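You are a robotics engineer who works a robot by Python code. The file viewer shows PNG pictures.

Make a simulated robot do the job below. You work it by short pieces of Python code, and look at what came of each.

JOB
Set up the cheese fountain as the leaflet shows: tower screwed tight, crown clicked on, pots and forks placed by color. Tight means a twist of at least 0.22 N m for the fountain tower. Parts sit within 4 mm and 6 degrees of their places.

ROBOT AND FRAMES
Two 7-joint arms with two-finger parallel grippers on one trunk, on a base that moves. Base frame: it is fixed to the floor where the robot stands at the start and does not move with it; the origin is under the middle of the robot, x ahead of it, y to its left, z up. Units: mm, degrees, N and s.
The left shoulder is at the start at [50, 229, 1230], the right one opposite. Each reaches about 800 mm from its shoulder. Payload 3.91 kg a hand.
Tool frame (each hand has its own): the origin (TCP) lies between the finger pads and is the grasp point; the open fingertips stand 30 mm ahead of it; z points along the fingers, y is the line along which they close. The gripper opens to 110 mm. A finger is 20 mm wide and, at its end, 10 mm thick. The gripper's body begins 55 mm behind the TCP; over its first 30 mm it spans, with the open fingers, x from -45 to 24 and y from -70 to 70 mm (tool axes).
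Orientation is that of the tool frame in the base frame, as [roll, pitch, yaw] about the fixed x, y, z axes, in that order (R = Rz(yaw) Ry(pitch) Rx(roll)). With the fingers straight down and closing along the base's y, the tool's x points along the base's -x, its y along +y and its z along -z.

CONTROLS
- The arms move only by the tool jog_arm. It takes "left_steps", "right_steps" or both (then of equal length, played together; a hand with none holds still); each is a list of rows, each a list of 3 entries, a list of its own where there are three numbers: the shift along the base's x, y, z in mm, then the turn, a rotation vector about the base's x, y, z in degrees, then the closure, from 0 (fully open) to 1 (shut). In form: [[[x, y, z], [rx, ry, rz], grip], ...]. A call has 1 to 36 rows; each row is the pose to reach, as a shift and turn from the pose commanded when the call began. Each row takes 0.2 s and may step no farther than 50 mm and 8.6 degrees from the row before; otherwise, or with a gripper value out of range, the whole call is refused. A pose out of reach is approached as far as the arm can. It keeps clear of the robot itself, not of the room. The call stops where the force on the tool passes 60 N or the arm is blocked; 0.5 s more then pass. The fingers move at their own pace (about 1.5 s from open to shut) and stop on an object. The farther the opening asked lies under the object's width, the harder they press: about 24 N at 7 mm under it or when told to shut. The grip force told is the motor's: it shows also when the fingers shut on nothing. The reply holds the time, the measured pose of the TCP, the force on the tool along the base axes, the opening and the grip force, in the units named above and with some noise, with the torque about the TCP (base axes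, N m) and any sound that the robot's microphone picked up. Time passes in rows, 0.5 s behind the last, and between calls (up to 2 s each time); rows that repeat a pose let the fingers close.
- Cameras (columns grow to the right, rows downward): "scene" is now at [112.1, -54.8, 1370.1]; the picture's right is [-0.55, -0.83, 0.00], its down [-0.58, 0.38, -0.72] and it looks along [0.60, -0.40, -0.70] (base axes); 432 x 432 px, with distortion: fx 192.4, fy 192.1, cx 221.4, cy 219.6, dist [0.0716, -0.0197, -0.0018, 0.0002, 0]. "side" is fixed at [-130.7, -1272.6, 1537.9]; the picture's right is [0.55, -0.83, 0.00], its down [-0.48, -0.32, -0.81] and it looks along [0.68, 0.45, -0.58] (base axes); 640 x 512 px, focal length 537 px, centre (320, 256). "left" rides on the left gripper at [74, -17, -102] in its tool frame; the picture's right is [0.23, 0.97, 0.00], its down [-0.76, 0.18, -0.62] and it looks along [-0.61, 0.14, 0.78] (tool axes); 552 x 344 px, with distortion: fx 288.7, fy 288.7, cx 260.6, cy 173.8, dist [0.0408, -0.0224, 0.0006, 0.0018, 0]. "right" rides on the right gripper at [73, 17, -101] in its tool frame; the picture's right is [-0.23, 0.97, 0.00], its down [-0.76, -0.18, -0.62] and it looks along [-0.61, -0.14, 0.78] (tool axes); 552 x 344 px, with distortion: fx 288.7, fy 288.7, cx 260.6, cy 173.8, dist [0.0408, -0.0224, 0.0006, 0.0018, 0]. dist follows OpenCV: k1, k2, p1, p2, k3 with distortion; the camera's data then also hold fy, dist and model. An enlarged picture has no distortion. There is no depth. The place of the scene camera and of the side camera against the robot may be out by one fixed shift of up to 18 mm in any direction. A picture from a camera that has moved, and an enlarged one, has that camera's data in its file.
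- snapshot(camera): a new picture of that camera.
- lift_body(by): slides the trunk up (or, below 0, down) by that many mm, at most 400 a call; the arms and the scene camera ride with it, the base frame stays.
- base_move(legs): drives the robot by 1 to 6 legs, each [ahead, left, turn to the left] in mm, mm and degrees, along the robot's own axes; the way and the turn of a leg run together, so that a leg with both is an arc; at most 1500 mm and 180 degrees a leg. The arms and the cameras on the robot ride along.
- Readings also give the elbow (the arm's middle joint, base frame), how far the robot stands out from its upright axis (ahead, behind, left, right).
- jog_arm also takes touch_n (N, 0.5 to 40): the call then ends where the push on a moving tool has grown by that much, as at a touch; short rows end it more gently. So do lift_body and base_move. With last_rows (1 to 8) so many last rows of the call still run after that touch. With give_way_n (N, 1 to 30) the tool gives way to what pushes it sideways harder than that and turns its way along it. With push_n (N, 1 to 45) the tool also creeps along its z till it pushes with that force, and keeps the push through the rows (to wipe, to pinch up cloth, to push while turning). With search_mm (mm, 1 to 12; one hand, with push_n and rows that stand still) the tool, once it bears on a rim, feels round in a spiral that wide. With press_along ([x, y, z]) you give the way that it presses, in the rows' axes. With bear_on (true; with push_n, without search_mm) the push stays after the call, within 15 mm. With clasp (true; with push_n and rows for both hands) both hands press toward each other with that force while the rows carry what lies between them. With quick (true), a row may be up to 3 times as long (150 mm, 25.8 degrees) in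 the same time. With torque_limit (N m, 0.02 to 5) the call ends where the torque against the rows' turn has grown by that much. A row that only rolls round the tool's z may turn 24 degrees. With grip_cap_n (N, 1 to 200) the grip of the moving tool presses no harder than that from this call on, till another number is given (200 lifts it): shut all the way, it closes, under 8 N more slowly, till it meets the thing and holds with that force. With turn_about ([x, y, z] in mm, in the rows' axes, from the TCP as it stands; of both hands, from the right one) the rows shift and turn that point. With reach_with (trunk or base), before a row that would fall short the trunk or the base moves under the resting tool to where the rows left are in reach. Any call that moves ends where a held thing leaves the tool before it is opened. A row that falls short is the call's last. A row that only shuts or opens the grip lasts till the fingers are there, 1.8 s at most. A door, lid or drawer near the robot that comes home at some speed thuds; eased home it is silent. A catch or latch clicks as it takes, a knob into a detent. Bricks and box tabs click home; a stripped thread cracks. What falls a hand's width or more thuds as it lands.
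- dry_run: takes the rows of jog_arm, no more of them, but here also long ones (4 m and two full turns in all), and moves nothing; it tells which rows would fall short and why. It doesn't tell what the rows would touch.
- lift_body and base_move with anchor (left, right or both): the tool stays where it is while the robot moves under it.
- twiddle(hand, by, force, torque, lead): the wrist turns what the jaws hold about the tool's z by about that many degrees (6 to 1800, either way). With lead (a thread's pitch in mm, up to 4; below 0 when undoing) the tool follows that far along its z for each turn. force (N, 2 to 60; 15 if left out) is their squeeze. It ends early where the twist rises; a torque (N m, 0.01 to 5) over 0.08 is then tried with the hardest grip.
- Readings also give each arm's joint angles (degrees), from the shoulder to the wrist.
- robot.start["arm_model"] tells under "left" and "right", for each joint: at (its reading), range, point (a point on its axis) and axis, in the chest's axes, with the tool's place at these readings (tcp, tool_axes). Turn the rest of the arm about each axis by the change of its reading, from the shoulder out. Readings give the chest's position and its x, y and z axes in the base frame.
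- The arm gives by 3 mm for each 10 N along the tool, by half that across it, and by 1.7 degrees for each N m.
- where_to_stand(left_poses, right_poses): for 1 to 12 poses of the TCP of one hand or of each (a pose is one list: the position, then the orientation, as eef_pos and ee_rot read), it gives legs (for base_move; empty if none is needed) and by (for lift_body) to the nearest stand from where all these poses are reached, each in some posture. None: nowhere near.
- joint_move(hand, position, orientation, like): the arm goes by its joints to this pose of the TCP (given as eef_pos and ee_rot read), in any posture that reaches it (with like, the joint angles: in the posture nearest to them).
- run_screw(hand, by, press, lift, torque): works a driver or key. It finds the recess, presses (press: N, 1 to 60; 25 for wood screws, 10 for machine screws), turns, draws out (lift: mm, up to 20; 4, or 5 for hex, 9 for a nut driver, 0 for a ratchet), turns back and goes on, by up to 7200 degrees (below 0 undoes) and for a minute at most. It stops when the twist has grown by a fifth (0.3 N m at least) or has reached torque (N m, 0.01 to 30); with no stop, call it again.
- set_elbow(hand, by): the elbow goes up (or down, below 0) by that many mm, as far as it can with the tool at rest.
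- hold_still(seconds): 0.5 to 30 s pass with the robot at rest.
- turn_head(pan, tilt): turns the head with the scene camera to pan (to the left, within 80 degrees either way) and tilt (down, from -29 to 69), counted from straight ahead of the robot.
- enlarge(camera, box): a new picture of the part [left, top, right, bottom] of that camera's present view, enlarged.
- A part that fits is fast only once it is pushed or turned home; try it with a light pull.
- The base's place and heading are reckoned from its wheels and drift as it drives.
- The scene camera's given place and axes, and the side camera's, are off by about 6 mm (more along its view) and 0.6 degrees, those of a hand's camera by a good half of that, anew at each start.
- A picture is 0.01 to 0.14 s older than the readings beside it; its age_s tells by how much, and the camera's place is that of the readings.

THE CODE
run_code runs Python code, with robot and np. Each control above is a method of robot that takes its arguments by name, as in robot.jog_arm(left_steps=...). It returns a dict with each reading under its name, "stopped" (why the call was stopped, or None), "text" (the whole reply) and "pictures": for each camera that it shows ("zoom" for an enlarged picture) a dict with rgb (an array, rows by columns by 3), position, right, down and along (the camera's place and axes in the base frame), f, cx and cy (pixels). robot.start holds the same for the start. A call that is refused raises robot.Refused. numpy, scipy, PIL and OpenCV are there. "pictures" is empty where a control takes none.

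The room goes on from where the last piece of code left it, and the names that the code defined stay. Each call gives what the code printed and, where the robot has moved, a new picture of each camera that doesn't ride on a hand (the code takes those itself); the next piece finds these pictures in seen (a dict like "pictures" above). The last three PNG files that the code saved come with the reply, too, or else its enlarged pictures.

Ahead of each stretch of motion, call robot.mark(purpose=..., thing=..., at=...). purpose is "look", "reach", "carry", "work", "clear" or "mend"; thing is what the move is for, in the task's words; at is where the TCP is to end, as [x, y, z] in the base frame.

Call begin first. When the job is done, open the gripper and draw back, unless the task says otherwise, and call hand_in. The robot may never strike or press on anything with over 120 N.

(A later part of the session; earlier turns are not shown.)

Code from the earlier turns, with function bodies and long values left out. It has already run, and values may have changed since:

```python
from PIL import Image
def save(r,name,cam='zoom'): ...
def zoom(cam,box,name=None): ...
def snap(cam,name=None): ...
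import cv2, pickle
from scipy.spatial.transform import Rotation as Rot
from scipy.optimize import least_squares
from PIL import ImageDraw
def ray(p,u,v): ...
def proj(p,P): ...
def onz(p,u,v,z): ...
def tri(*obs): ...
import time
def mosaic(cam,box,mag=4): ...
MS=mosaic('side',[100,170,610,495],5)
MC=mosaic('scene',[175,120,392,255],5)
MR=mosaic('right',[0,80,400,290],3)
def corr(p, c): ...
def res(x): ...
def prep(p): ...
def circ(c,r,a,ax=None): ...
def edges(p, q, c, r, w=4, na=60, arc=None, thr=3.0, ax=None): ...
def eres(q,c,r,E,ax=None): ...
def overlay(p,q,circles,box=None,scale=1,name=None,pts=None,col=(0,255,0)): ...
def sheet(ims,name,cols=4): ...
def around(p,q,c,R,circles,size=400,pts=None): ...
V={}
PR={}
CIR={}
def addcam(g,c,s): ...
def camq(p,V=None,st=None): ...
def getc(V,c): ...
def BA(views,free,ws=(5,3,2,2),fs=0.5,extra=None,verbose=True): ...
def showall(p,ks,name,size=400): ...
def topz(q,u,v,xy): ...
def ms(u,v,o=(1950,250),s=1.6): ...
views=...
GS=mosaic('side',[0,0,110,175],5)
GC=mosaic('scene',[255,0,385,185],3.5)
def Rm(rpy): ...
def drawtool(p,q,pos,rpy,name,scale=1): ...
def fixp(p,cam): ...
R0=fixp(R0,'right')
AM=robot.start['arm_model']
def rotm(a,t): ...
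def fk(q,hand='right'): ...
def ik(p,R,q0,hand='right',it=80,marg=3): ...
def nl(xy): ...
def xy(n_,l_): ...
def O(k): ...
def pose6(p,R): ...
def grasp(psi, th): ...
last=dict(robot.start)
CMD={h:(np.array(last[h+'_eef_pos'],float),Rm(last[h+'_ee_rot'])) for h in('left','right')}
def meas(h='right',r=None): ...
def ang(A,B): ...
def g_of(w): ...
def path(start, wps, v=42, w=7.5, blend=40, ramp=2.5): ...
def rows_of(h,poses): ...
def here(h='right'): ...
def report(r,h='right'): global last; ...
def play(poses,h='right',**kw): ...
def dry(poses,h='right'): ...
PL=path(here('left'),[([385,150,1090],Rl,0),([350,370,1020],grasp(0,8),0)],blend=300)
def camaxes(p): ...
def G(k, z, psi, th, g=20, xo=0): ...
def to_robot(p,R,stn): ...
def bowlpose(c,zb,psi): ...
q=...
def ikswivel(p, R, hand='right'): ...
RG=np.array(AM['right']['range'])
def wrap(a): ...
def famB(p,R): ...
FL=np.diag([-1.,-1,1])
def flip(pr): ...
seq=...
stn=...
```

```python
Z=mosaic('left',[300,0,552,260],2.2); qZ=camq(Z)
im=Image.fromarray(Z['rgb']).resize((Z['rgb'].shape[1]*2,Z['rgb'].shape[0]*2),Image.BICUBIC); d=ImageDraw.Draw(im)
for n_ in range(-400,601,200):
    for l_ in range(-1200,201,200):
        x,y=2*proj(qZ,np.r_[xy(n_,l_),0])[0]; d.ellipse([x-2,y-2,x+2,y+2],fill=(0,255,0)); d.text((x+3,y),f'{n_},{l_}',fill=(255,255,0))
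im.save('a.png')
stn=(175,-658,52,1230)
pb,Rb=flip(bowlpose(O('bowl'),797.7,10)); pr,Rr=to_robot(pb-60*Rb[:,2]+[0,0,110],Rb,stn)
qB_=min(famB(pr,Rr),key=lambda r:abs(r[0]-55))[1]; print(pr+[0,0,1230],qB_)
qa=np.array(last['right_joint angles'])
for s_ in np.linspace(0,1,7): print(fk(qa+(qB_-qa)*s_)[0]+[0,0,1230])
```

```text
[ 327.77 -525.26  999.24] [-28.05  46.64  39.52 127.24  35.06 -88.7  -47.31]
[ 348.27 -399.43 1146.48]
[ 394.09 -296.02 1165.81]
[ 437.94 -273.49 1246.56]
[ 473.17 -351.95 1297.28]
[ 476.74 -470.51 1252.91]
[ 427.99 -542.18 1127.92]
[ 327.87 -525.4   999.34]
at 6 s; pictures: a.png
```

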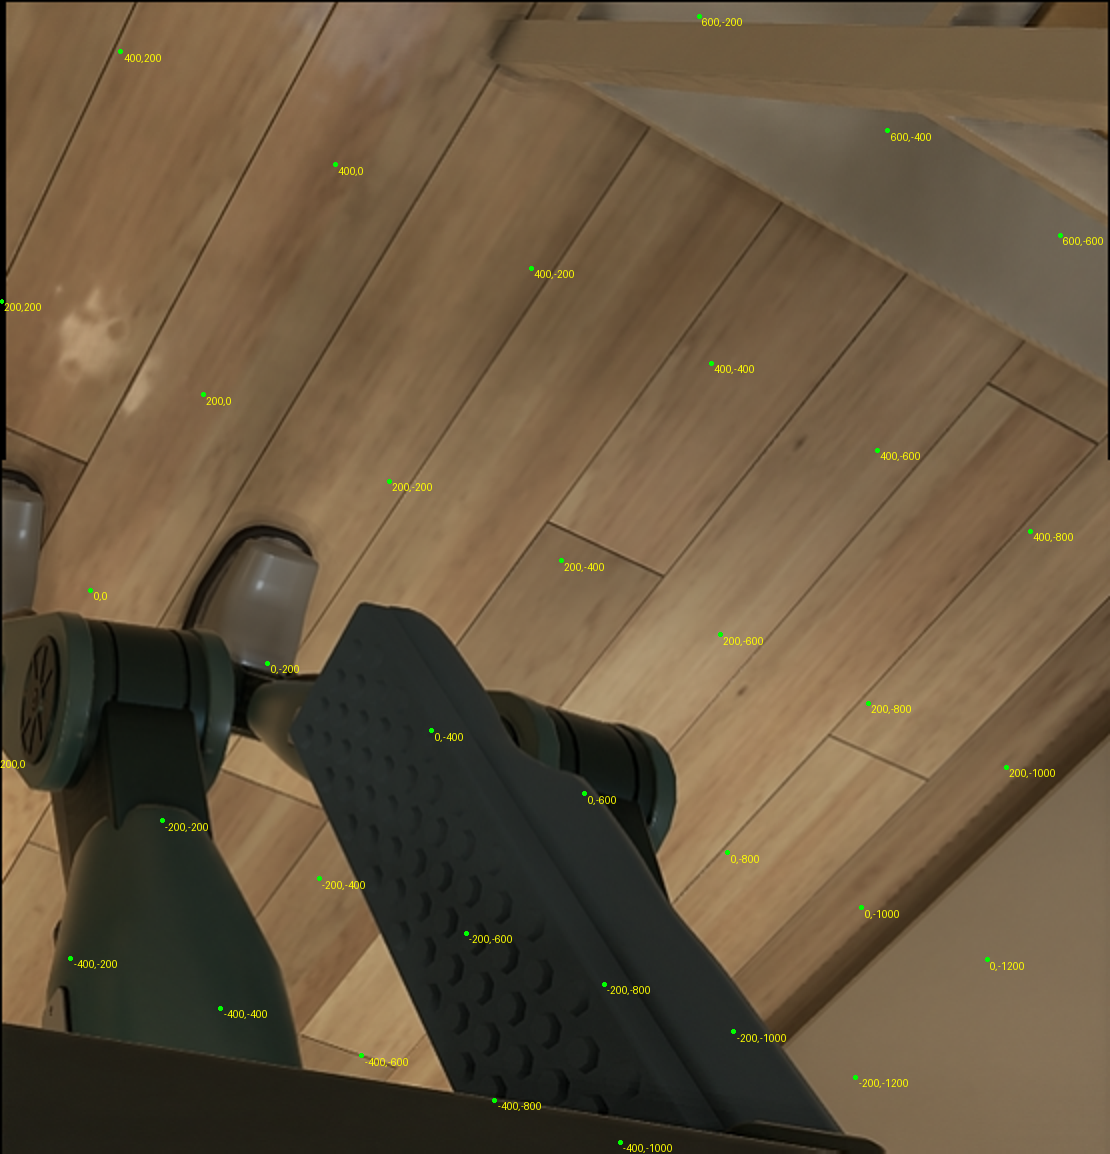

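```python
pr,Rr=to_robot(pb-60*Rb[:,2]+[0,0,130],Rb,stn)
qB_=min(famB(pr,Rr),key=lambda r:abs(r[0]-55))[1]
tp=pr+[0,0,1230]; print(tp,qB_)
robot.mark(purpose='reach',thing='bowl',at=[float(x) for x in tp])
try:
    r=robot.joint_move(hand='right',position=[float(x) for x in tp],orientation=pose6(tp,Rr)[3:],like=[float(x) for x in qB_]); report(r)
    CMD['right']=(tp,Rr)
    R2=mosaic('right',[0,0,552,300],2); Image.fromarray(R2['rgb']).save('a.png')
except robot.Refused as e: print('refused',e)
```

```text
[ 327.77 -525.26 1019.24] [-27.52  48.8   41.79 128.17  37.8  -91.53 -46.77]
t 10.5 stop: None | eef_pos=[328.4, -524.6, 1019.8] ee_rot=[-145.0, 0.2, -132.1] wrist_force=[0.4, 0.2, -0.5] ft_torque=[-0.01, 0.0, -0.02] width=109.8 grip_force=0.1 joint angles=[-27.7, 49.0, 41.9, 128.2, 38.0, -91.3, -46.6] elbow=[-27.4, -469.1, 1048.6] chest z 1229.2
at 11 s; pictures: scene, side, a.png
```

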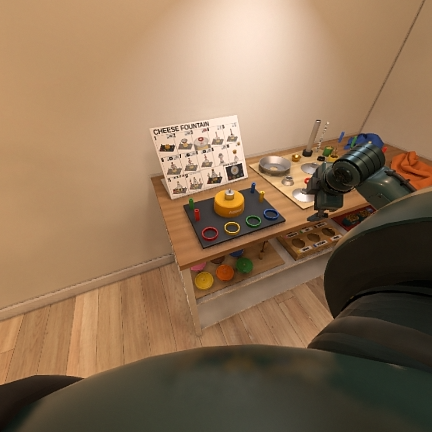

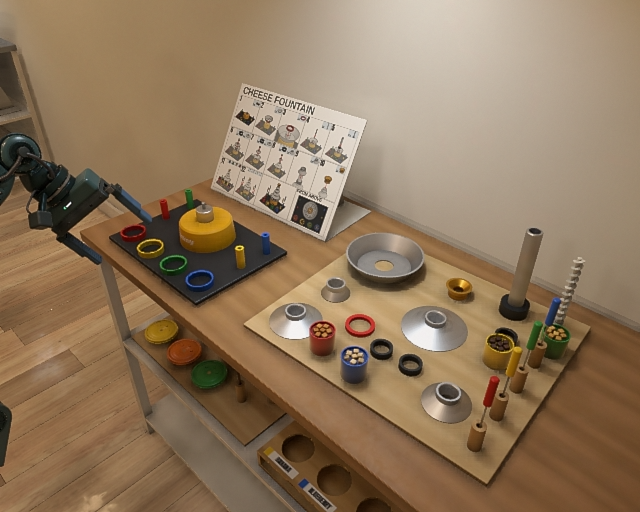

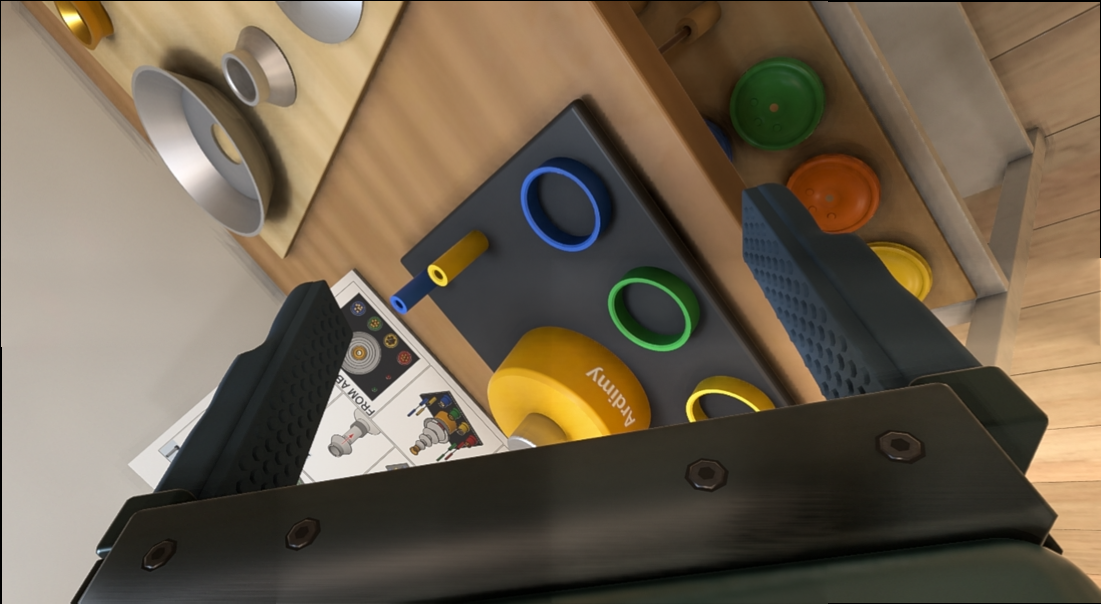

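```python
MC2=mosaic('scene',[175,110,345,255],5); GS2=mosaic('side',[0,120,170,280],5)
def BA(views,free,ws=(3,2,1.5),fs=0.5,extra=None,verbose=True,na=48):
    keys=list(V); ix={k:i for i,k in enumerate(keys)}; fi=[ix[k] for k in free]; pf=[k for k in free if k in PR]
    for w in ws:
        obs=[]
        for p,ks in views:
            q=camq(p); rows=[];idx=[];tag=[]
            for k in ks:
                for c in CIR[k]:
                    cc,r=getc(V,c); E=edges(p,q,cc,r,w=w*p.get('ws',1),arc=c[3],na=na)
                    if len(E) and 'mask' in p: E=E[p['mask'][E[:,2].round().astype(int).clip(0,p['mask'].shape[0]-1),E[:,1].round().astype(int).clip(0,p['mask'].shape[1]-1)]>0]
                    if len(E): rows.append(E); idx+=[[ix[c[0]+'.x'],ix[c[0]+'.y'],ix[c[1]],ix[c[2]]]]*len(E); tag+=[k]*len(E)
            if rows: obs.append((p,np.vstack(rows),np.array(idx),np.array(tag)))
        x0=np.array([V[k] for k in keys],float); cache={}
        def one(p,E,I,x,W):
            a=x[I]; P=np.stack([a[:,0]+a[:,3]*np.cos(E[:,0]),a[:,1]+a[:,3]*np.sin(E[:,0]),a[:,2]],1)
            return ((proj(camq(p,W),P)-E[:,1:3])*E[:,3:5]).sum(1)
        def f(y):
            x=x0.copy(); x[fi]=y; W=dict(zip(keys,x))
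            e=np.concatenate([one(p,E,I,x,W) for p,E,I,_ in obs])/fs; e=np.sign(e)*np.sqrt(np.log1p(e*e))*0.5
            return np.r_[e,[(W[k]-PR[k][0])/PR[k][1] for k in pf],extra(W) if extra else []]
        s=least_squares(f,x0[fi],max_nfev=15,x_scale='jac'); V.update(zip(free,s.x))
    if verbose:
        x=np.array([V[k] for k in keys],float)
        for p,E,I,tag in obs:
            e=np.abs(one(p,E,I,x,V)); print(p['cam'],round(float(np.median(e)),2),{str(k):round(float(np.median(e[tag==k])),2) for k in dict.fromkeys(tag) if verbose==2 or np.median(e[tag==k])>0.5})
    s.sd=dict(zip(free,np.sqrt(np.diag(np.linalg.pinv(s.jac.T@s.jac)))))
    return s
def shiftfind(p,ks,rad=20,q=None):
    q=q or camq(p); g=prep(p); gy,gx=np.gradient(g,axis=(1,2)); U=[];Nn=[]
    for k in ks:
        for c in CIR[k]:
            cc,r=getc(V,c); a0=np.arctan2(q['position'][1]-cc[1],q['position'][0]-cc[0]); a=a0+np.radians(np.linspace(*(c[3] or (0,352)),40))
            u=proj(q,circ(cc,r,a)); t=proj(q,circ(cc,r,a+1e-3))-u; t/=np.linalg.norm(t,axis=1)[:,None]; U.append(u); Nn.append(np.stack([t[:,1],-t[:,0]],1))
    U=np.vstack(U);Nn=np.vstack(Nn);H,W=g.shape[1:]; best=(-1,)
    for dy in range(-rad,rad+1):
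        for dx in range(-rad,rad+1):
            x=(U[:,0]+dx).round().astype(int).clip(0,W-1);y=(U[:,1]+dy).round().astype(int).clip(0,H-1)
            sc=np.sqrt(np.linalg.norm(gx[:,y,x]*Nn[:,0]+gy[:,y,x]*Nn[:,1],axis=0)).mean()
            if sc>best[0]: best=(sc,dx,dy)
    return best
def allc(ks): return [getc(V,c) for k in ks for c in CIR[k]]
kR2=['rB','rG','rY','hB','hY','bowl','cap','hub','rBb','rGb']
for k in kR2: print(k,shiftfind(R2,[k],12))
overlay(R2,camq(R2),allc(kR2),name='a.png',scale=1.3)
drawtool(GS2,camq(GS2),*[CMD['right'][0],pose6(*CMD['right'])[3:]],'b.png',1.2);
```

```text
rB (np.float64(5.480362069222858), 4, 7)
rG (np.float64(5.590525632746007), 4, 7)
rY (np.float64(3.777086593623037), 5, 7)
hB (np.float64(5.62509872530112), 3, 6)
hY (np.float64(7.4289474594491285), 3, 7)
bowl (np.float64(3.8466306337125618), 5, 6)
cap (np.float64(4.808865995549432), 2, 6)
hub (np.float64(3.777779041036995), 4, 6)
rBb (np.float64(4.135931936927695), -12, 12)
rGb (np.float64(4.1322112426791335), 4, 7)
at 11 s; pictures: a.png, b.png
```

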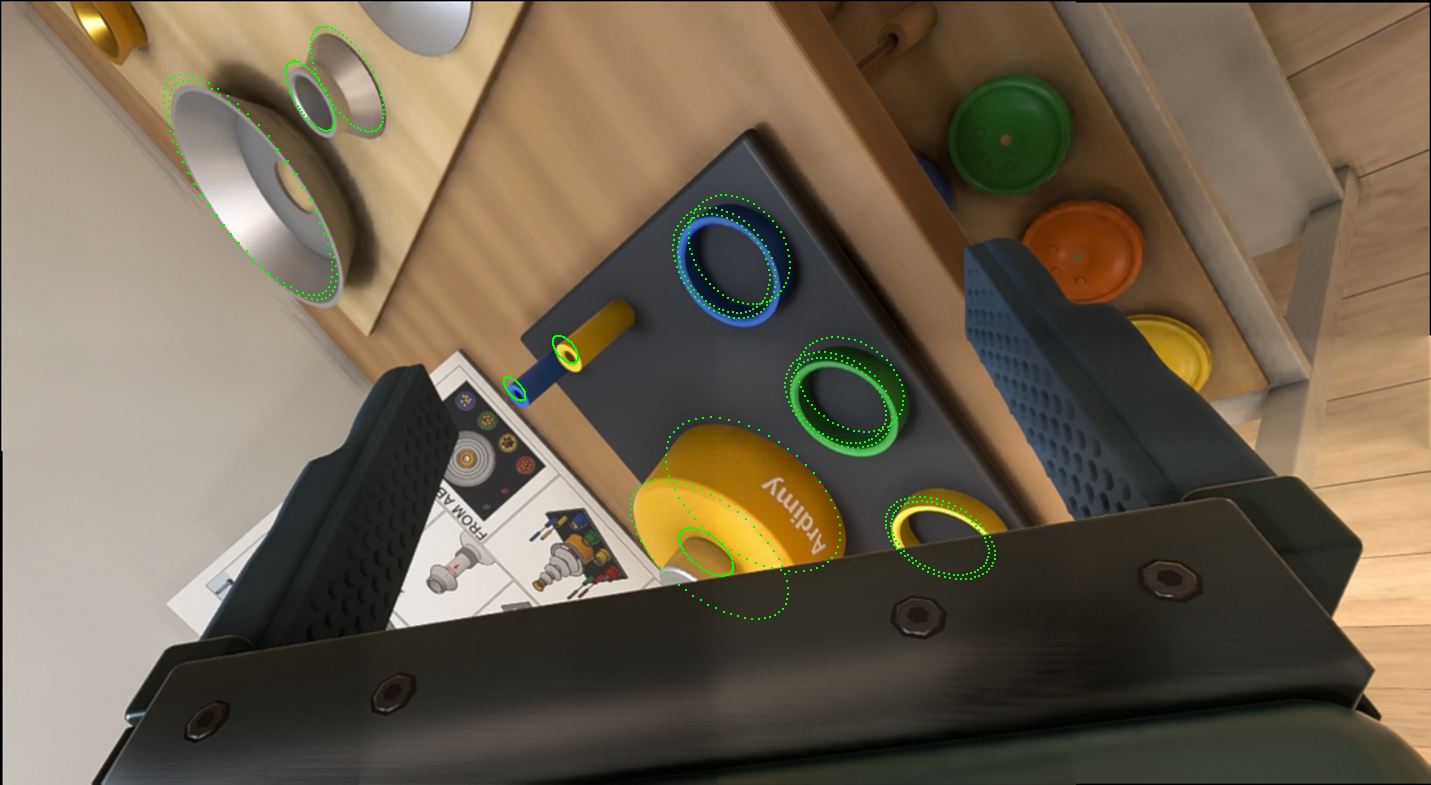

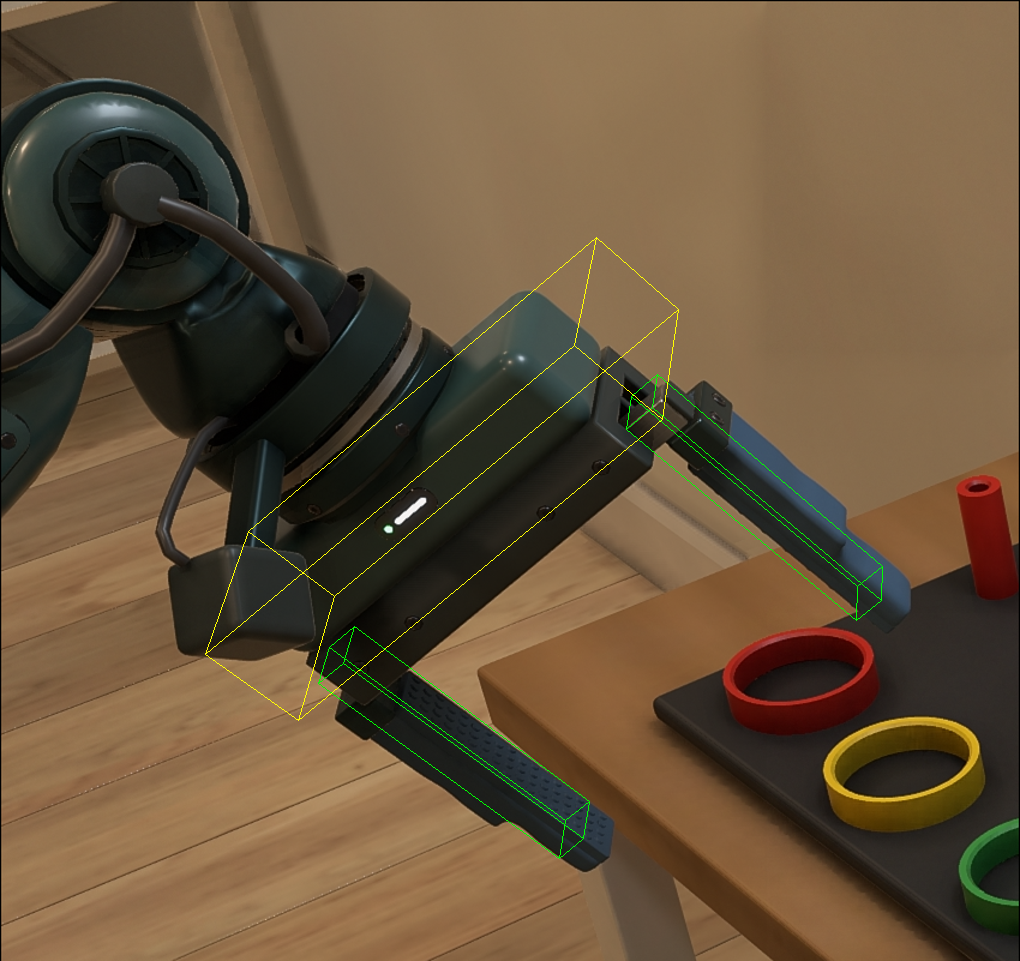

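```python
def crops(p,uv,h=20,s=8):
    out=[]
    for u,v in uv:
        b=[int(u)-h,int(v)-h,int(u)+h,int(v)+h]; im=Image.fromarray(p['rgb']).crop(b).resize((2*h*s,2*h*s),Image.BICUBIC)
        a=np.array(im).astype(float); a=(a-a.min())/(np.percentile(a,99.5)-a.min()+1e-6); im=Image.fromarray((a.clip(0,1)**0.7*255).astype('uint8'))
        d=ImageDraw.Draw(im); x,y=(u-b[0]+.5)*s,(v-b[1]+.5)*s; d.line([x-10,y,x+10,y],fill=(0,255,0)); d.line([x,y-10,x,y+10],fill=(0,255,0)); out.append(im)
    return out
scR2=[(158,553.5),(302,533),(706,474),(900,446)]
scGS2=[(411/1.2,622/1.2),(545/1.2,512/1.2),(599/1.2,466/1.2)]
scGS=[(88,519),(121,531),(212,562),(251,575)]
scGC=[(209/1.5,735/1.5),(250/1.5,722/1.5),(345/1.5,691/1.5),(375/1.5,681/1.5)]
sheet(crops(R2,scR2,32,5)+crops(GS2,scGS2+[scGS2[0]])+crops(GS,scGS)+crops(GC,scGC),'a.png')
FT1=fixp(zoom('right',[110,125,200,185],'b.png'),'right'); FT2=fixp(zoom('right',[355,80,445,140],'c.png'),'right')
```

```text
at 11 s; pictures: a.png, b.png, c.png
```

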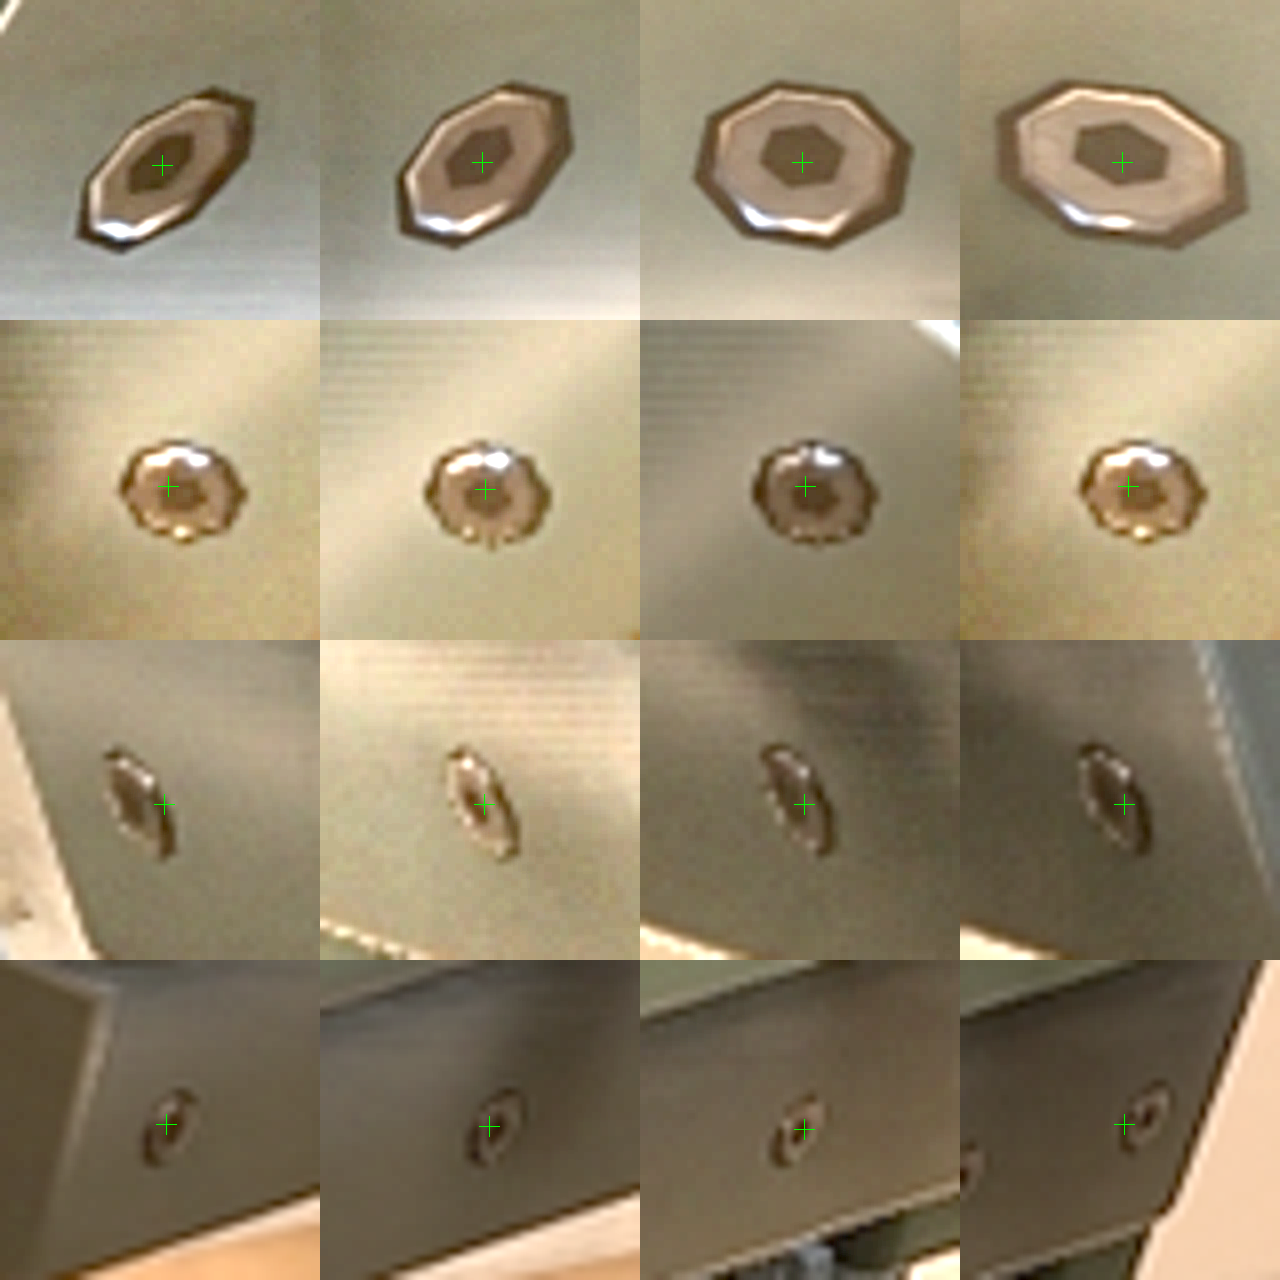

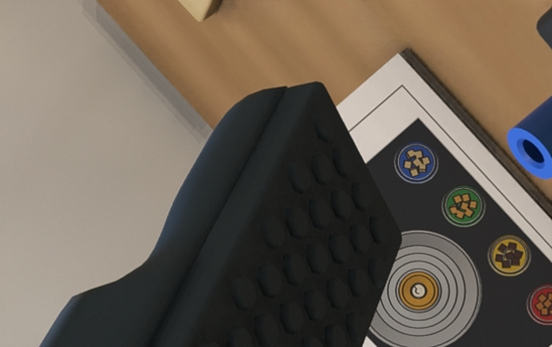

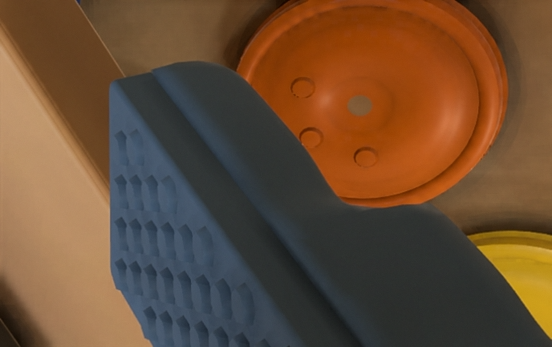

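```python
RM0=Rot.from_euler('xyz',[-38.6,0,103.1],degrees=True).as_matrix()
for i,(m,s_) in enumerate(zip([73,17,-101,0,0,0],[.3,.3,.3,.3,.3,.3])): V[f'M.{i}']=m; PR[f'M.{i}']=(m,s_)
def tool_of(p,W=None):
    # tool pose (odometry frame) from a right-hand picture's reported camera pose
    W=W or V; RMt=Rot.from_rotvec(np.radians([W['M.3'],W['M.4'],W['M.5']])).as_matrix()@RM0; R=camaxes(p)@RMt.T
    return np.array(p['position'])-R@[W['M.0'],W['M.1'],W['M.2']],R
READ=[(R0,meas('right',robot.start)),(R2,meas('right'))]
V.update({'sc.x':21,'sc.z':-62,'sc.a':25,'sc.b':45})
add=lambda A,B:[(a[0]+b[0],a[1]+b[1]) for a,b in zip(A,B)]
SCR=[(R2,R2,add(scR2,[(-.4,-.4),(-.6,-1),(0,-1.2),(-.2,-1.6)]),['-b','-a','a','b'],0.7),
     (GS2,R2,add(scGS2,[(2,1),(.5,.9),(1.4,1.25)]),['a','-a','-b'],0.7),
     (GS,R0,add(scGS,[(-3.9,-.25),(-1,-.1),(-1.6,-.5),(-2,-.6)]),['b','a','-a','-b'],0.7),
     (GC,R0,add(scGC,[(1.1,.6),(1.4,.1),(-.25,.4),(3,-.6)]),['b','a','-a','-b'],0.5)]
def extra(W,show=False):
    out=[]
    for p,ph,uv,ys,sg in SCR:
        t,R=tool_of(ph,W); P=np.array([[W['sc.x'],(-1 if y[0]=='-' else 1)*W['sc.'+y[-1]],W['sc.z']] for y in ys])@R.T+t
        out.append(((proj(camq(p,W),P)-uv)/sg).ravel())
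    t,R=tool_of(FT1,W)
    for p,uv,y in((FT1,[(320,82),(402,238)],-55),(FT2,[(111,82),(111,262)],55)):
        out.append(((proj(camq(p,W),np.array([[10,y,30],[-10,y,30]])@R.T+t)-uv)/10).ravel())
    for p,(t0,R0_) in READ:
        t,R=tool_of(p,W); out.append(np.r_[(t-t0)/1.0,np.degrees(Rot.from_matrix(R@R0_.T).as_rotvec())/0.15])
    if show:
        for o in out: print(o.round(1))
    return np.concatenate(out)
# gripper mask for hand pictures, from the tool model
def handmask(p,w):
    t,R=tool_of(p); q=camq(p,st='none') if False else corr(p,[V[f'right.{i}'] for i in range(6)]); m=np.full(p['rgb'].shape[:2],255,'uint8')
    for lo,hi in(([-12,w/2-1,-55],[12,w/2+12,32]),([-12,-w/2-12,-55],[12,-w/2+1,32]),([-12,w/2,-55],[13,w/2+17,10]),([-12,-w/2-17,-55],[13,-w/2,10]),([-22,-70,-90],[22,70,-54])):
        c=np.array([[x,y,z] for x in(lo[0],hi[0]) for y in(lo[1],hi[1]) for z in(lo[2],hi[2])])
        u=proj({k:v for k,v in q.items() if k!='dist'},c@R.T+t); cv2.fillConvexPoly(m,cv2.convexHull(u.round().astype(np.int32)),0)
    p['mask']=m
handmask(R2,110); handmask(MR,110)
kR2=['rB','rG','rY','hB','hY','bowl','cap','hub','rGb']
CAM=[f'{g}.{i}' for g in('side','scene','right') for i in range(6)]; TOOL=[f'M.{i}' for i in range(6)]+['sc.x','sc.z','sc.a','sc.b']
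GEO=[k for k in V if k.split('.')[0] not in('side','scene','right','left','M','sc','fR','fY','fG','fB','pin','auger') and k not in('sp.ri','neck.ri','tower.r')]
views0=views[:3]+[(MC2,['bowl','crown','tower','towertop','big','cap','hub','hY','hB','rB','rG'])]
# first a rigid shift of map and far cameras, so that the new view's edges are found
V0=dict(V)
def shifted(d):
    W=dict(V0)
    for k in V0:
        g,s_=k.split('.')
        if g in('side','scene','right','left','M','sc'): continue
        if s_=='x': W[k]+=d[0]
        if s_=='y': W[k]+=d[1]
        if s_[0]=='z': W[k]+=d[2]
    for g,p in(('side',MS),('scene',MC)):
        for i,x in enumerate(camaxes(p).T@d): W[f'{g}.{i}']+=x
    return W
def f0(y):
    W=shifted(y[:3]); W.update(zip(['sc.x','sc.z','sc.a','sc.b']+[f'right.{i}' for i in range(6)],y[3:]))
    out=[extra(W)/3,y[7:10]/3,y[10:]/.4]
    P=lambda U:np.array([[U[k+'.x'],U[k+'.y'],U[z]] for k,z in(('rB','ring.z'),('rG','ring.z'),('hY','hold.z'),('hB','hold.z'),('cap','neck.z'))])
    out.append((proj(camq(R2,W),P(W))-proj(camq(R2,V0),P(V0))-[(4,7),(4,7),(3,7),(3,6),(2,6)]).ravel()); out.append((proj(camq(MR,W),P(W))-proj(camq(MR,V0),P(V0))).ravel())
    return np.concatenate(out)
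s=least_squares(f0,[0,0,0,21,-62,25,45]+[V[f'right.{i}'] for i in range(6)]); print(s.x,s.fun.round(1))
```

```text
[-11.94   0.06  10.81  30.64 -70.84  25.25  45.96  -3.49  -2.15 -18.82   0.04  -0.08   0.02] [-0.6 -0.3 -0.2 -0.2  0.3  0.  -0.1  0.3 -0.1 -2.9 -0.5 -2.3 -0.7 -2.1  1.5  1.   1.   0.9  0.1  0.7 -0.4  0.7  1.1  0.7  0.8  0.8  0.6  1.   0.7  1.   1.7
  0.5  1.5  0.4 -1.2  1.4 -1.1  1.5  0.4 -0.1 -0.6 -0.3  0.4 -0.3  0.2 -0.  -0.3 -0.2  0.1  0.2 -1.2 -0.7 -6.3  0.1 -0.2  0.   0.1  0.   0.4  0.1  0.  -0.6
 -0.5 -0.3 -0.5 -0.7  0.1 -0.2  0.6 -0.5  0.3  0.3  0.4  0.4 -0.6  0.8]
at 11 s; pictures: none, as the robot has not moved
```

```python
Cc=np.array([600,-600,820.])
def simil(y,V0):
    d=y[:3]; sc=1+y[3]/100; Rz=rotm([0,0,1],y[4]); W=dict(V0); T=lambda P:Cc+d+sc*Rz@(np.array(P)-Cc)
    for k in V0:
        g,s_=k.split('.')
        if g in('side','scene','right','left','M','sc'): continue
        if s_=='x': W[g+'.x'],W[g+'.y'],_=T([V0[g+'.x'],V0[g+'.y'],0])
        elif s_[0]=='z': W[k]=T([0,0,V0[k]])[2]
        elif s_[0]=='r': W[k]*=sc
    for g,p in(('side',MS),('scene',MC)):
        q=camq(p,V0); A=camaxes(p); c=np.r_[A.T@(T(q['position'])-p['position']),np.degrees(Rot.from_matrix(A.T@Rz@camaxes(q)).as_rotvec())]
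        for i in range(6): W[f'{g}.{i}']=c[i]
    return W
PT=lambda U,ks:np.array([[U[k+'.x'],U[k+'.y'],U[z]] for k,z in ks])
k2=(('rB','ring.z'),('rG','ring.z'),('hY','hold.z'),('hB','hold.z'),('cap','neck.z')); k1=(('rB','ring.z'),('rR','ring.z'),('hY','hold.z'),('hR','hold.z'),('mid','neck.z'),('big','neck.z'),('hub','hub.z'))
def f0(y,fl=False):
    W=simil(y[:5],V0); W.update(zip(['sc.x','sc.z','sc.a','sc.b']+[f'right.{i}' for i in range(7)],y[5:]))
    out=[extra(W)/2,y[9:12]/3,y[12:15]/.4,[y[15]/(3 if fl else .01)]]
    out.append((proj(camq(R2,W),PT(W,k2))-proj(camq(R2,V0),PT(V0,k2))-[(4,7),(4,7),(3,7),(3,6),(2,6)]).ravel()*2); out.append((proj(camq(MR,W),PT(W,k1))-proj(camq(MR,V0),PT(V0,k1))).ravel()*2)
    return np.concatenate(out)
for fl in(True,False):
    s=least_squares(f0,[0,0,0,0,0,21,-62,25,45]+[V0[f'right.{i}'] for i in range(7)],args=(fl,)); print(s.cost,s.x); print(s.fun.round(1))
```

```text
19.90908960274518 [-12.09   3.52  11.87  -2.56  -0.15  23.17 -62.6   24.7   44.97  -1.67  -1.14  -6.28   0.09  -0.24   0.05  -0.13]
[-0.1 -0.6  0.  -0.5  0.5 -0.1  0.1  0.3  1.4 -2.1  1.  -1.3  0.7 -1.2  0.5 -0.2  0.1 -0.4 -0.9 -0.8 -1.4 -0.8  0.2  0.3 -0.1  0.5 -0.1  0.6  0.   0.5 -0.2
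 -0.4 -0.   0.  -0.  -0.3  0.   0.8  0.6 -0.2 -0.9 -0.5  0.5 -0.4  0.3 -0.1 -0.5 -0.3  0.2  0.4 -0.6 -0.4 -2.1  0.2 -0.6  0.1 -0.  -0.6  1.1  0.2  1.7 -0.8
 -0.3 -1.7  0.1 -1.6 -1.3  0.2  0.   0.2 -0.   0.3 -0.   0.2 -0.1  0.4  0.1  0.8 -0.1  0.2 -0. ]
20.505028913206672 [-12.04   3.61  11.88  -2.63  -0.14  22.99 -62.38  24.79  45.14  -1.6   -1.23  -6.39   0.07  -0.25   0.05  -0.  ]
[ 0.1 -0.7  0.1 -0.5  0.4 -0.  -0.1  0.3  1.1 -1.9  1.  -1.4  0.9 -1.4  0.1 -0.4 -0.2 -0.6 -0.9 -0.8 -1.3 -0.8 -0.1  0.4 -0.3  0.5 -0.   0.5  0.3  0.4 -0.3
 -0.4 -0.1  0.  -0.  -0.3  0.   0.8  0.6 -0.2 -0.9 -0.5  0.5 -0.4  0.3 -0.1 -0.5 -0.3  0.2  0.4 -0.5 -0.4 -2.1  0.2 -0.6  0.1 -0.1 -0.6  1.2  0.3  1.8 -0.8
 -0.2 -1.7  0.1 -1.7 -1.4  0.2 -0.   0.5 -0.2  0.3  0.   0.5 -0.1  0.3  0.1  0.6 -0.1  0.4  0. ]
at 11 s; pictures: none, as the robot has not moved
```

```python
V.update(simil(s.x[:5],V0)); V.update(zip(['sc.x','sc.z','sc.a','sc.b']+[f'right.{i}' for i in range(7)],s.x[5:])); V['right.6']=0
for g in('side','scene'):
    for i,sg in enumerate([12,12,18]): PR[f'{g}.{i}']=(0,sg)
for i,sg in enumerate([2.5,2.5,5]): PR[f'right.{i}']=(0,sg)
t0=time.time(); s=BA(views0+[(R2,kR2)],GEO+CAM+TOOL,ws=(2.5,2,1.5),extra=extra); print(time.time()-t0)
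print({k:round(float(V[k]),2) for k in GEO}); print({k:(round(float(V[k]),2),round(float(s.sd[k]),2)) for k in CAM+TOOL+['hub.x','hub.y','hub.z']})
extra(V,True)
overlay(R2,camq(R2),allc(kR2),name='a.png',scale=1.3)
t,R=tool_of(R2); drawtool(GS2,camq(GS2),t,pose6(t,R)[3:],'b.png',1.2);
t,R=tool_of(R0); drawtool(GS,camq(GS),t,pose6(t,R)[3:],'c.png',1.2);
```

```text
side 0.14 {'seal': 0.56}
scene 0.17 {'pY': 0.63, 'pG': 0.5}
right 0.17 {}
scene 0.16 {'bowl': 0.52}
right 0.33 {'rY': 0.55, 'bowl': 0.62}
22.09542942047119
{'hub.x': 620.8, 'hub.y': -441.69, 'hG.x': 700.3, 'hG.y': -305.25, 'hR.x': 627.48, 'hR.y': -292.13, 'hB.x': 648.03, 'hB.y': -597.74, 'hY.x': 575.09, 'hY.y': -584.56, 'rR.x': 527.29, 'rR.y': -289.08, 'rY.x': 505.07, 'rY.y': -373.65, 'rG.x': 488.52, 'rG.y': -465.31, 'rB.x': 480.0, 'rB.y': -552.4, 'mid.x': 502.48, 'mid.y': -785.67, 'cap.x': 617.41, 'cap.y': -804.71, 'seal.x': 555.8, 'seal.y': -899.37, 'big.x': 633.4, 'big.y': -1018.83, 'small.x': 478.34, 'small.y': -1109.44, 'sp1.x': 520.56, 'sp1.y': -964.87, 'sp2.x': 514.96, 'sp2.y': -1025.64, 'sp3.x': 675.46, 'sp3.y': -1143.15, 'pR.x': 469.5, 'pR.y': -869.57, 'pB.x': 446.25, 'pB.y': -950.5, 'pY.x': 613.77, 'pY.y': -1145.74, 'pG.x': 697.32, 'pG.y': -1220.6, 'crown.x': 754.05, 'crown.y': -1017.78, 'bowl.x': 753.0, 'bowl.y': -845.72, 'ring.z': 829.23, 'ring.ro': 28.83, 'ring.ri': 25.85, 'mat.z': 815.43, 'hold.z': 864.62, 'hold.ro': 8.94, 'seal.z': 818.94, 'seal.ro': 28.65, 'seal.ri': 20.87, 'sp.z': 824.37, 'sp.ro': 20.73, 'neck.z': 838.08, 'neck.ro': 19.84, 'skirt.z': 810.53, 'mid.r': 52.77, 'big.r': 63.56, 'small.r': 41.69, 'cap.r': 30.87, 'pot.z': 855.96, 'pot.ro': 23.74, 'crown.z': 834.04, 'crown.ro': 26.64, 'bowl.z': 847.71, 'bowl.ro': 84.88, 'bowl.ri': 80.76, 'tray.z': 810.67, 'hub.zb': 866.56, 'hub.r': 19.78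, 'hub.z': 893.04, 'base.rt': 57.41, 'base.rb': 65.49, 'nut.z': 835.07, 'nut.r': 27.68, 'tower.z': 1001.81, 'tower.ri': 10.72, 'bowl.zb': 816.01, 'bowl.rh': 20.83, 'tower.x': 764.22, 'tower.y': -1130.47}
{'side.0': (-6.01, 0.84), 'side.1': (4.93, 0.54), 'side.2': (20.23, 2.25), 'side.3': (0.04, 0.02), 'side.4': (-0.1, 0.03), 'side.5': (-0.06, 0.03), 'scene.0': (-0.25, 0.59), 'scene.1': (12.11, 0.55), 'scene.2': (10.43, 1.48), 'scene.3': (0.25, 0.02), 'scene.4': (0.73, 0.04), 'scene.5': (0.05, 0.03), 'right.0': (-1.1, 0.34), 'right.1': (-0.58, 0.26), 'right.2': (-8.55, 1.15), 'right.3': (0.16, 0.02), 'right.4': (-0.38, 0.03), 'right.5': (0.11, 0.04), 'M.0': (72.81, 0.26), 'M.1': (16.69, 0.26), 'M.2': (-100.75, 0.27), 'M.3': (0.03, 0.06), 'M.4': (0.07, 0.09), 'M.5': (0.08, 0.07), 'sc.x': (23.5, 0.67), 'sc.z': (-63.99, 0.91), 'sc.a': (24.89, 0.08), 'sc.b': (45.32, 0.12), 'hub.x': (620.8, 0.59), 'hub.y': (-441.69, 0.29), 'hub.z': (893.04, 0.8)}
[ 0.3 -0.5 -0.2 -0.3  0.2 -0.1  0.2  0.1]
[ 1.1 -1.8  0.8 -1.1  0.6 -1.1]
[ 0.1  0.5 -0.3  0.3 -0.8 -0.2 -1.2 -0.2]
[ 0.1 -0.3 -0.4 -0.1 -0.4 -0.2  0.  -0.4]
[ 0.6 -0.7  0.8 -0. ]
[-0.5 -0.5 -0.3  1.5]
[ 1.1  0.  -1.5 -0.7  0.6 -0.3]
[ 0.2  0.2 -1.  -0.3  0.5  1.4]
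at 11 s; pictures: a.png, b.png, c.png
```

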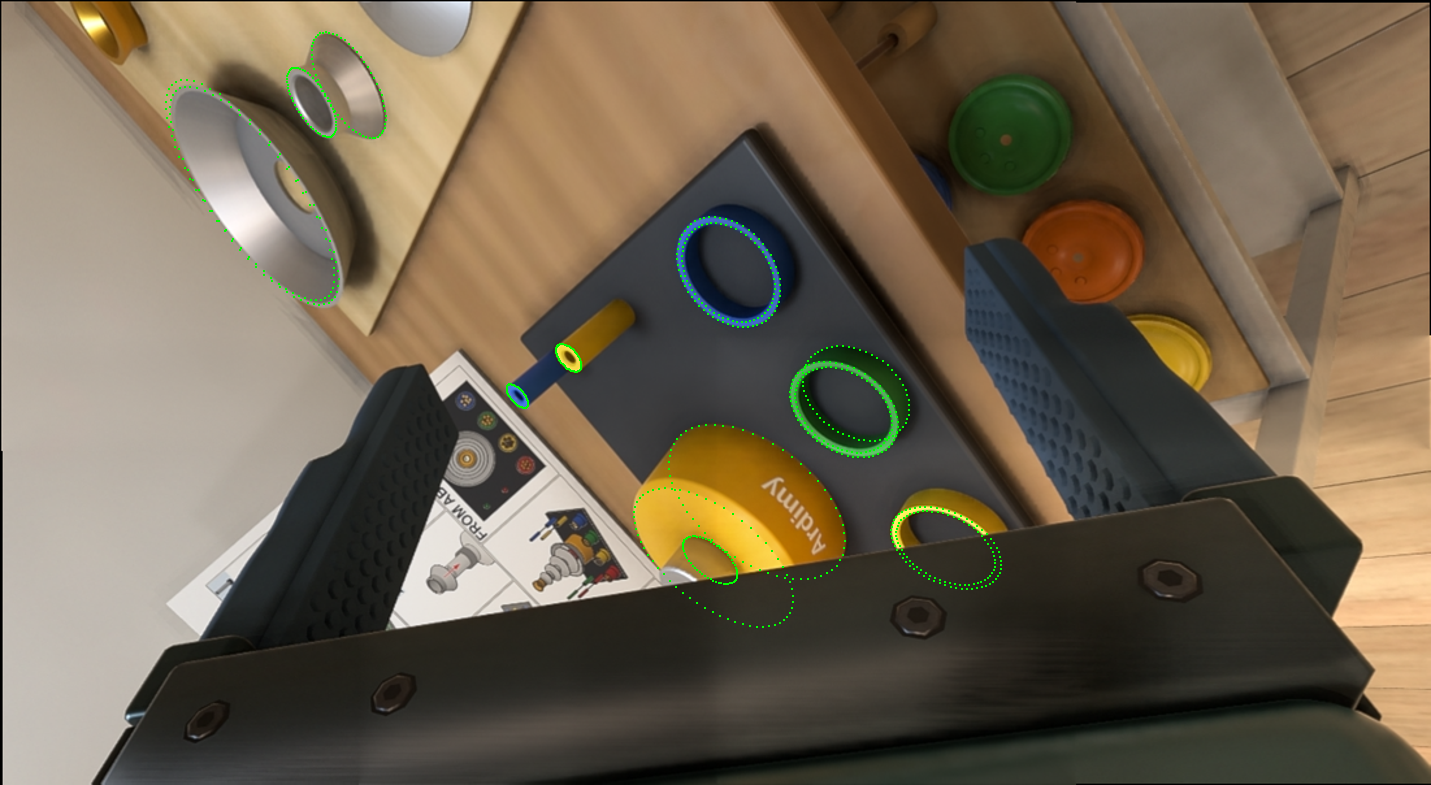

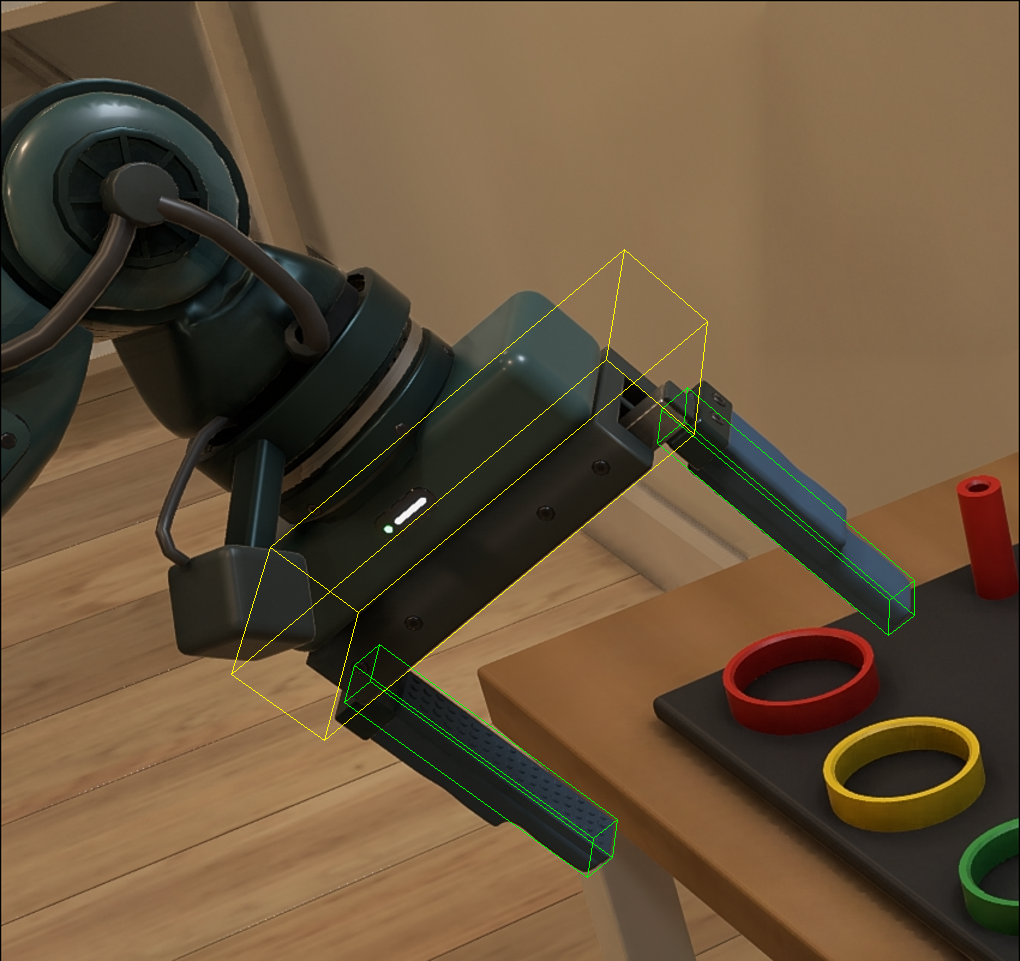

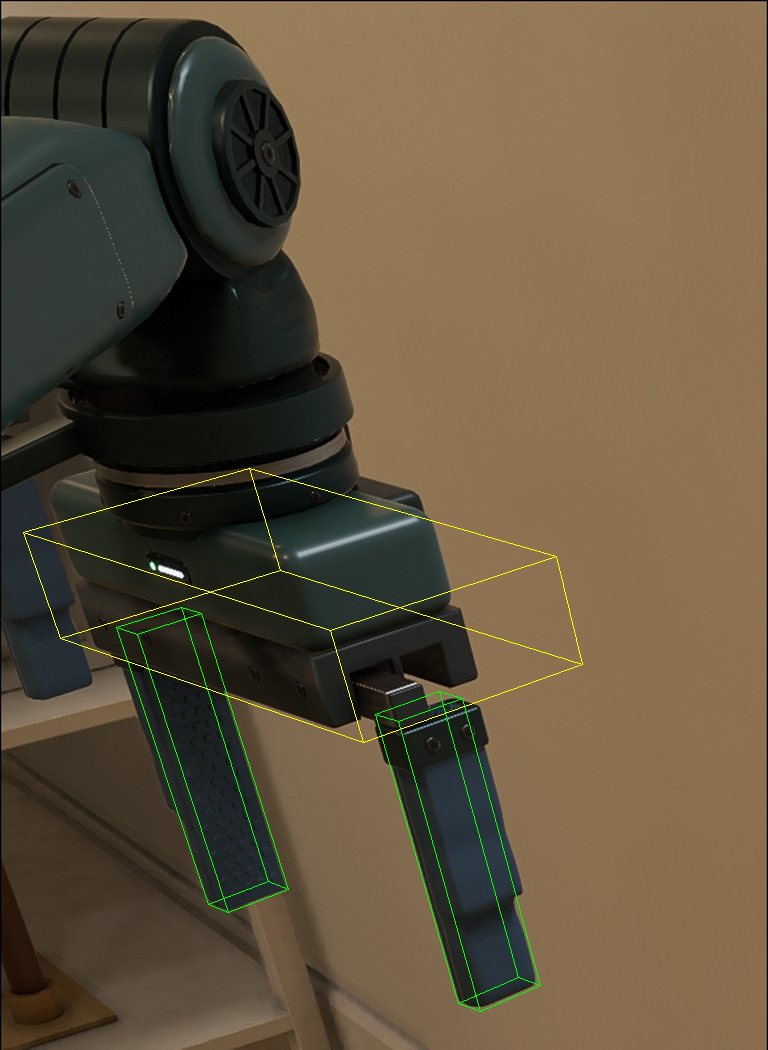

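```python
ims=[around(p,camq(p),[*O('bowl'),835],110 if p is not R2 else 140,allc(['bowl','bowlh']),660) for p in(MS,MC2,R2)]
sheet(ims,'a.png',3)
```

```text
at 11 s; pictures: a.png
```

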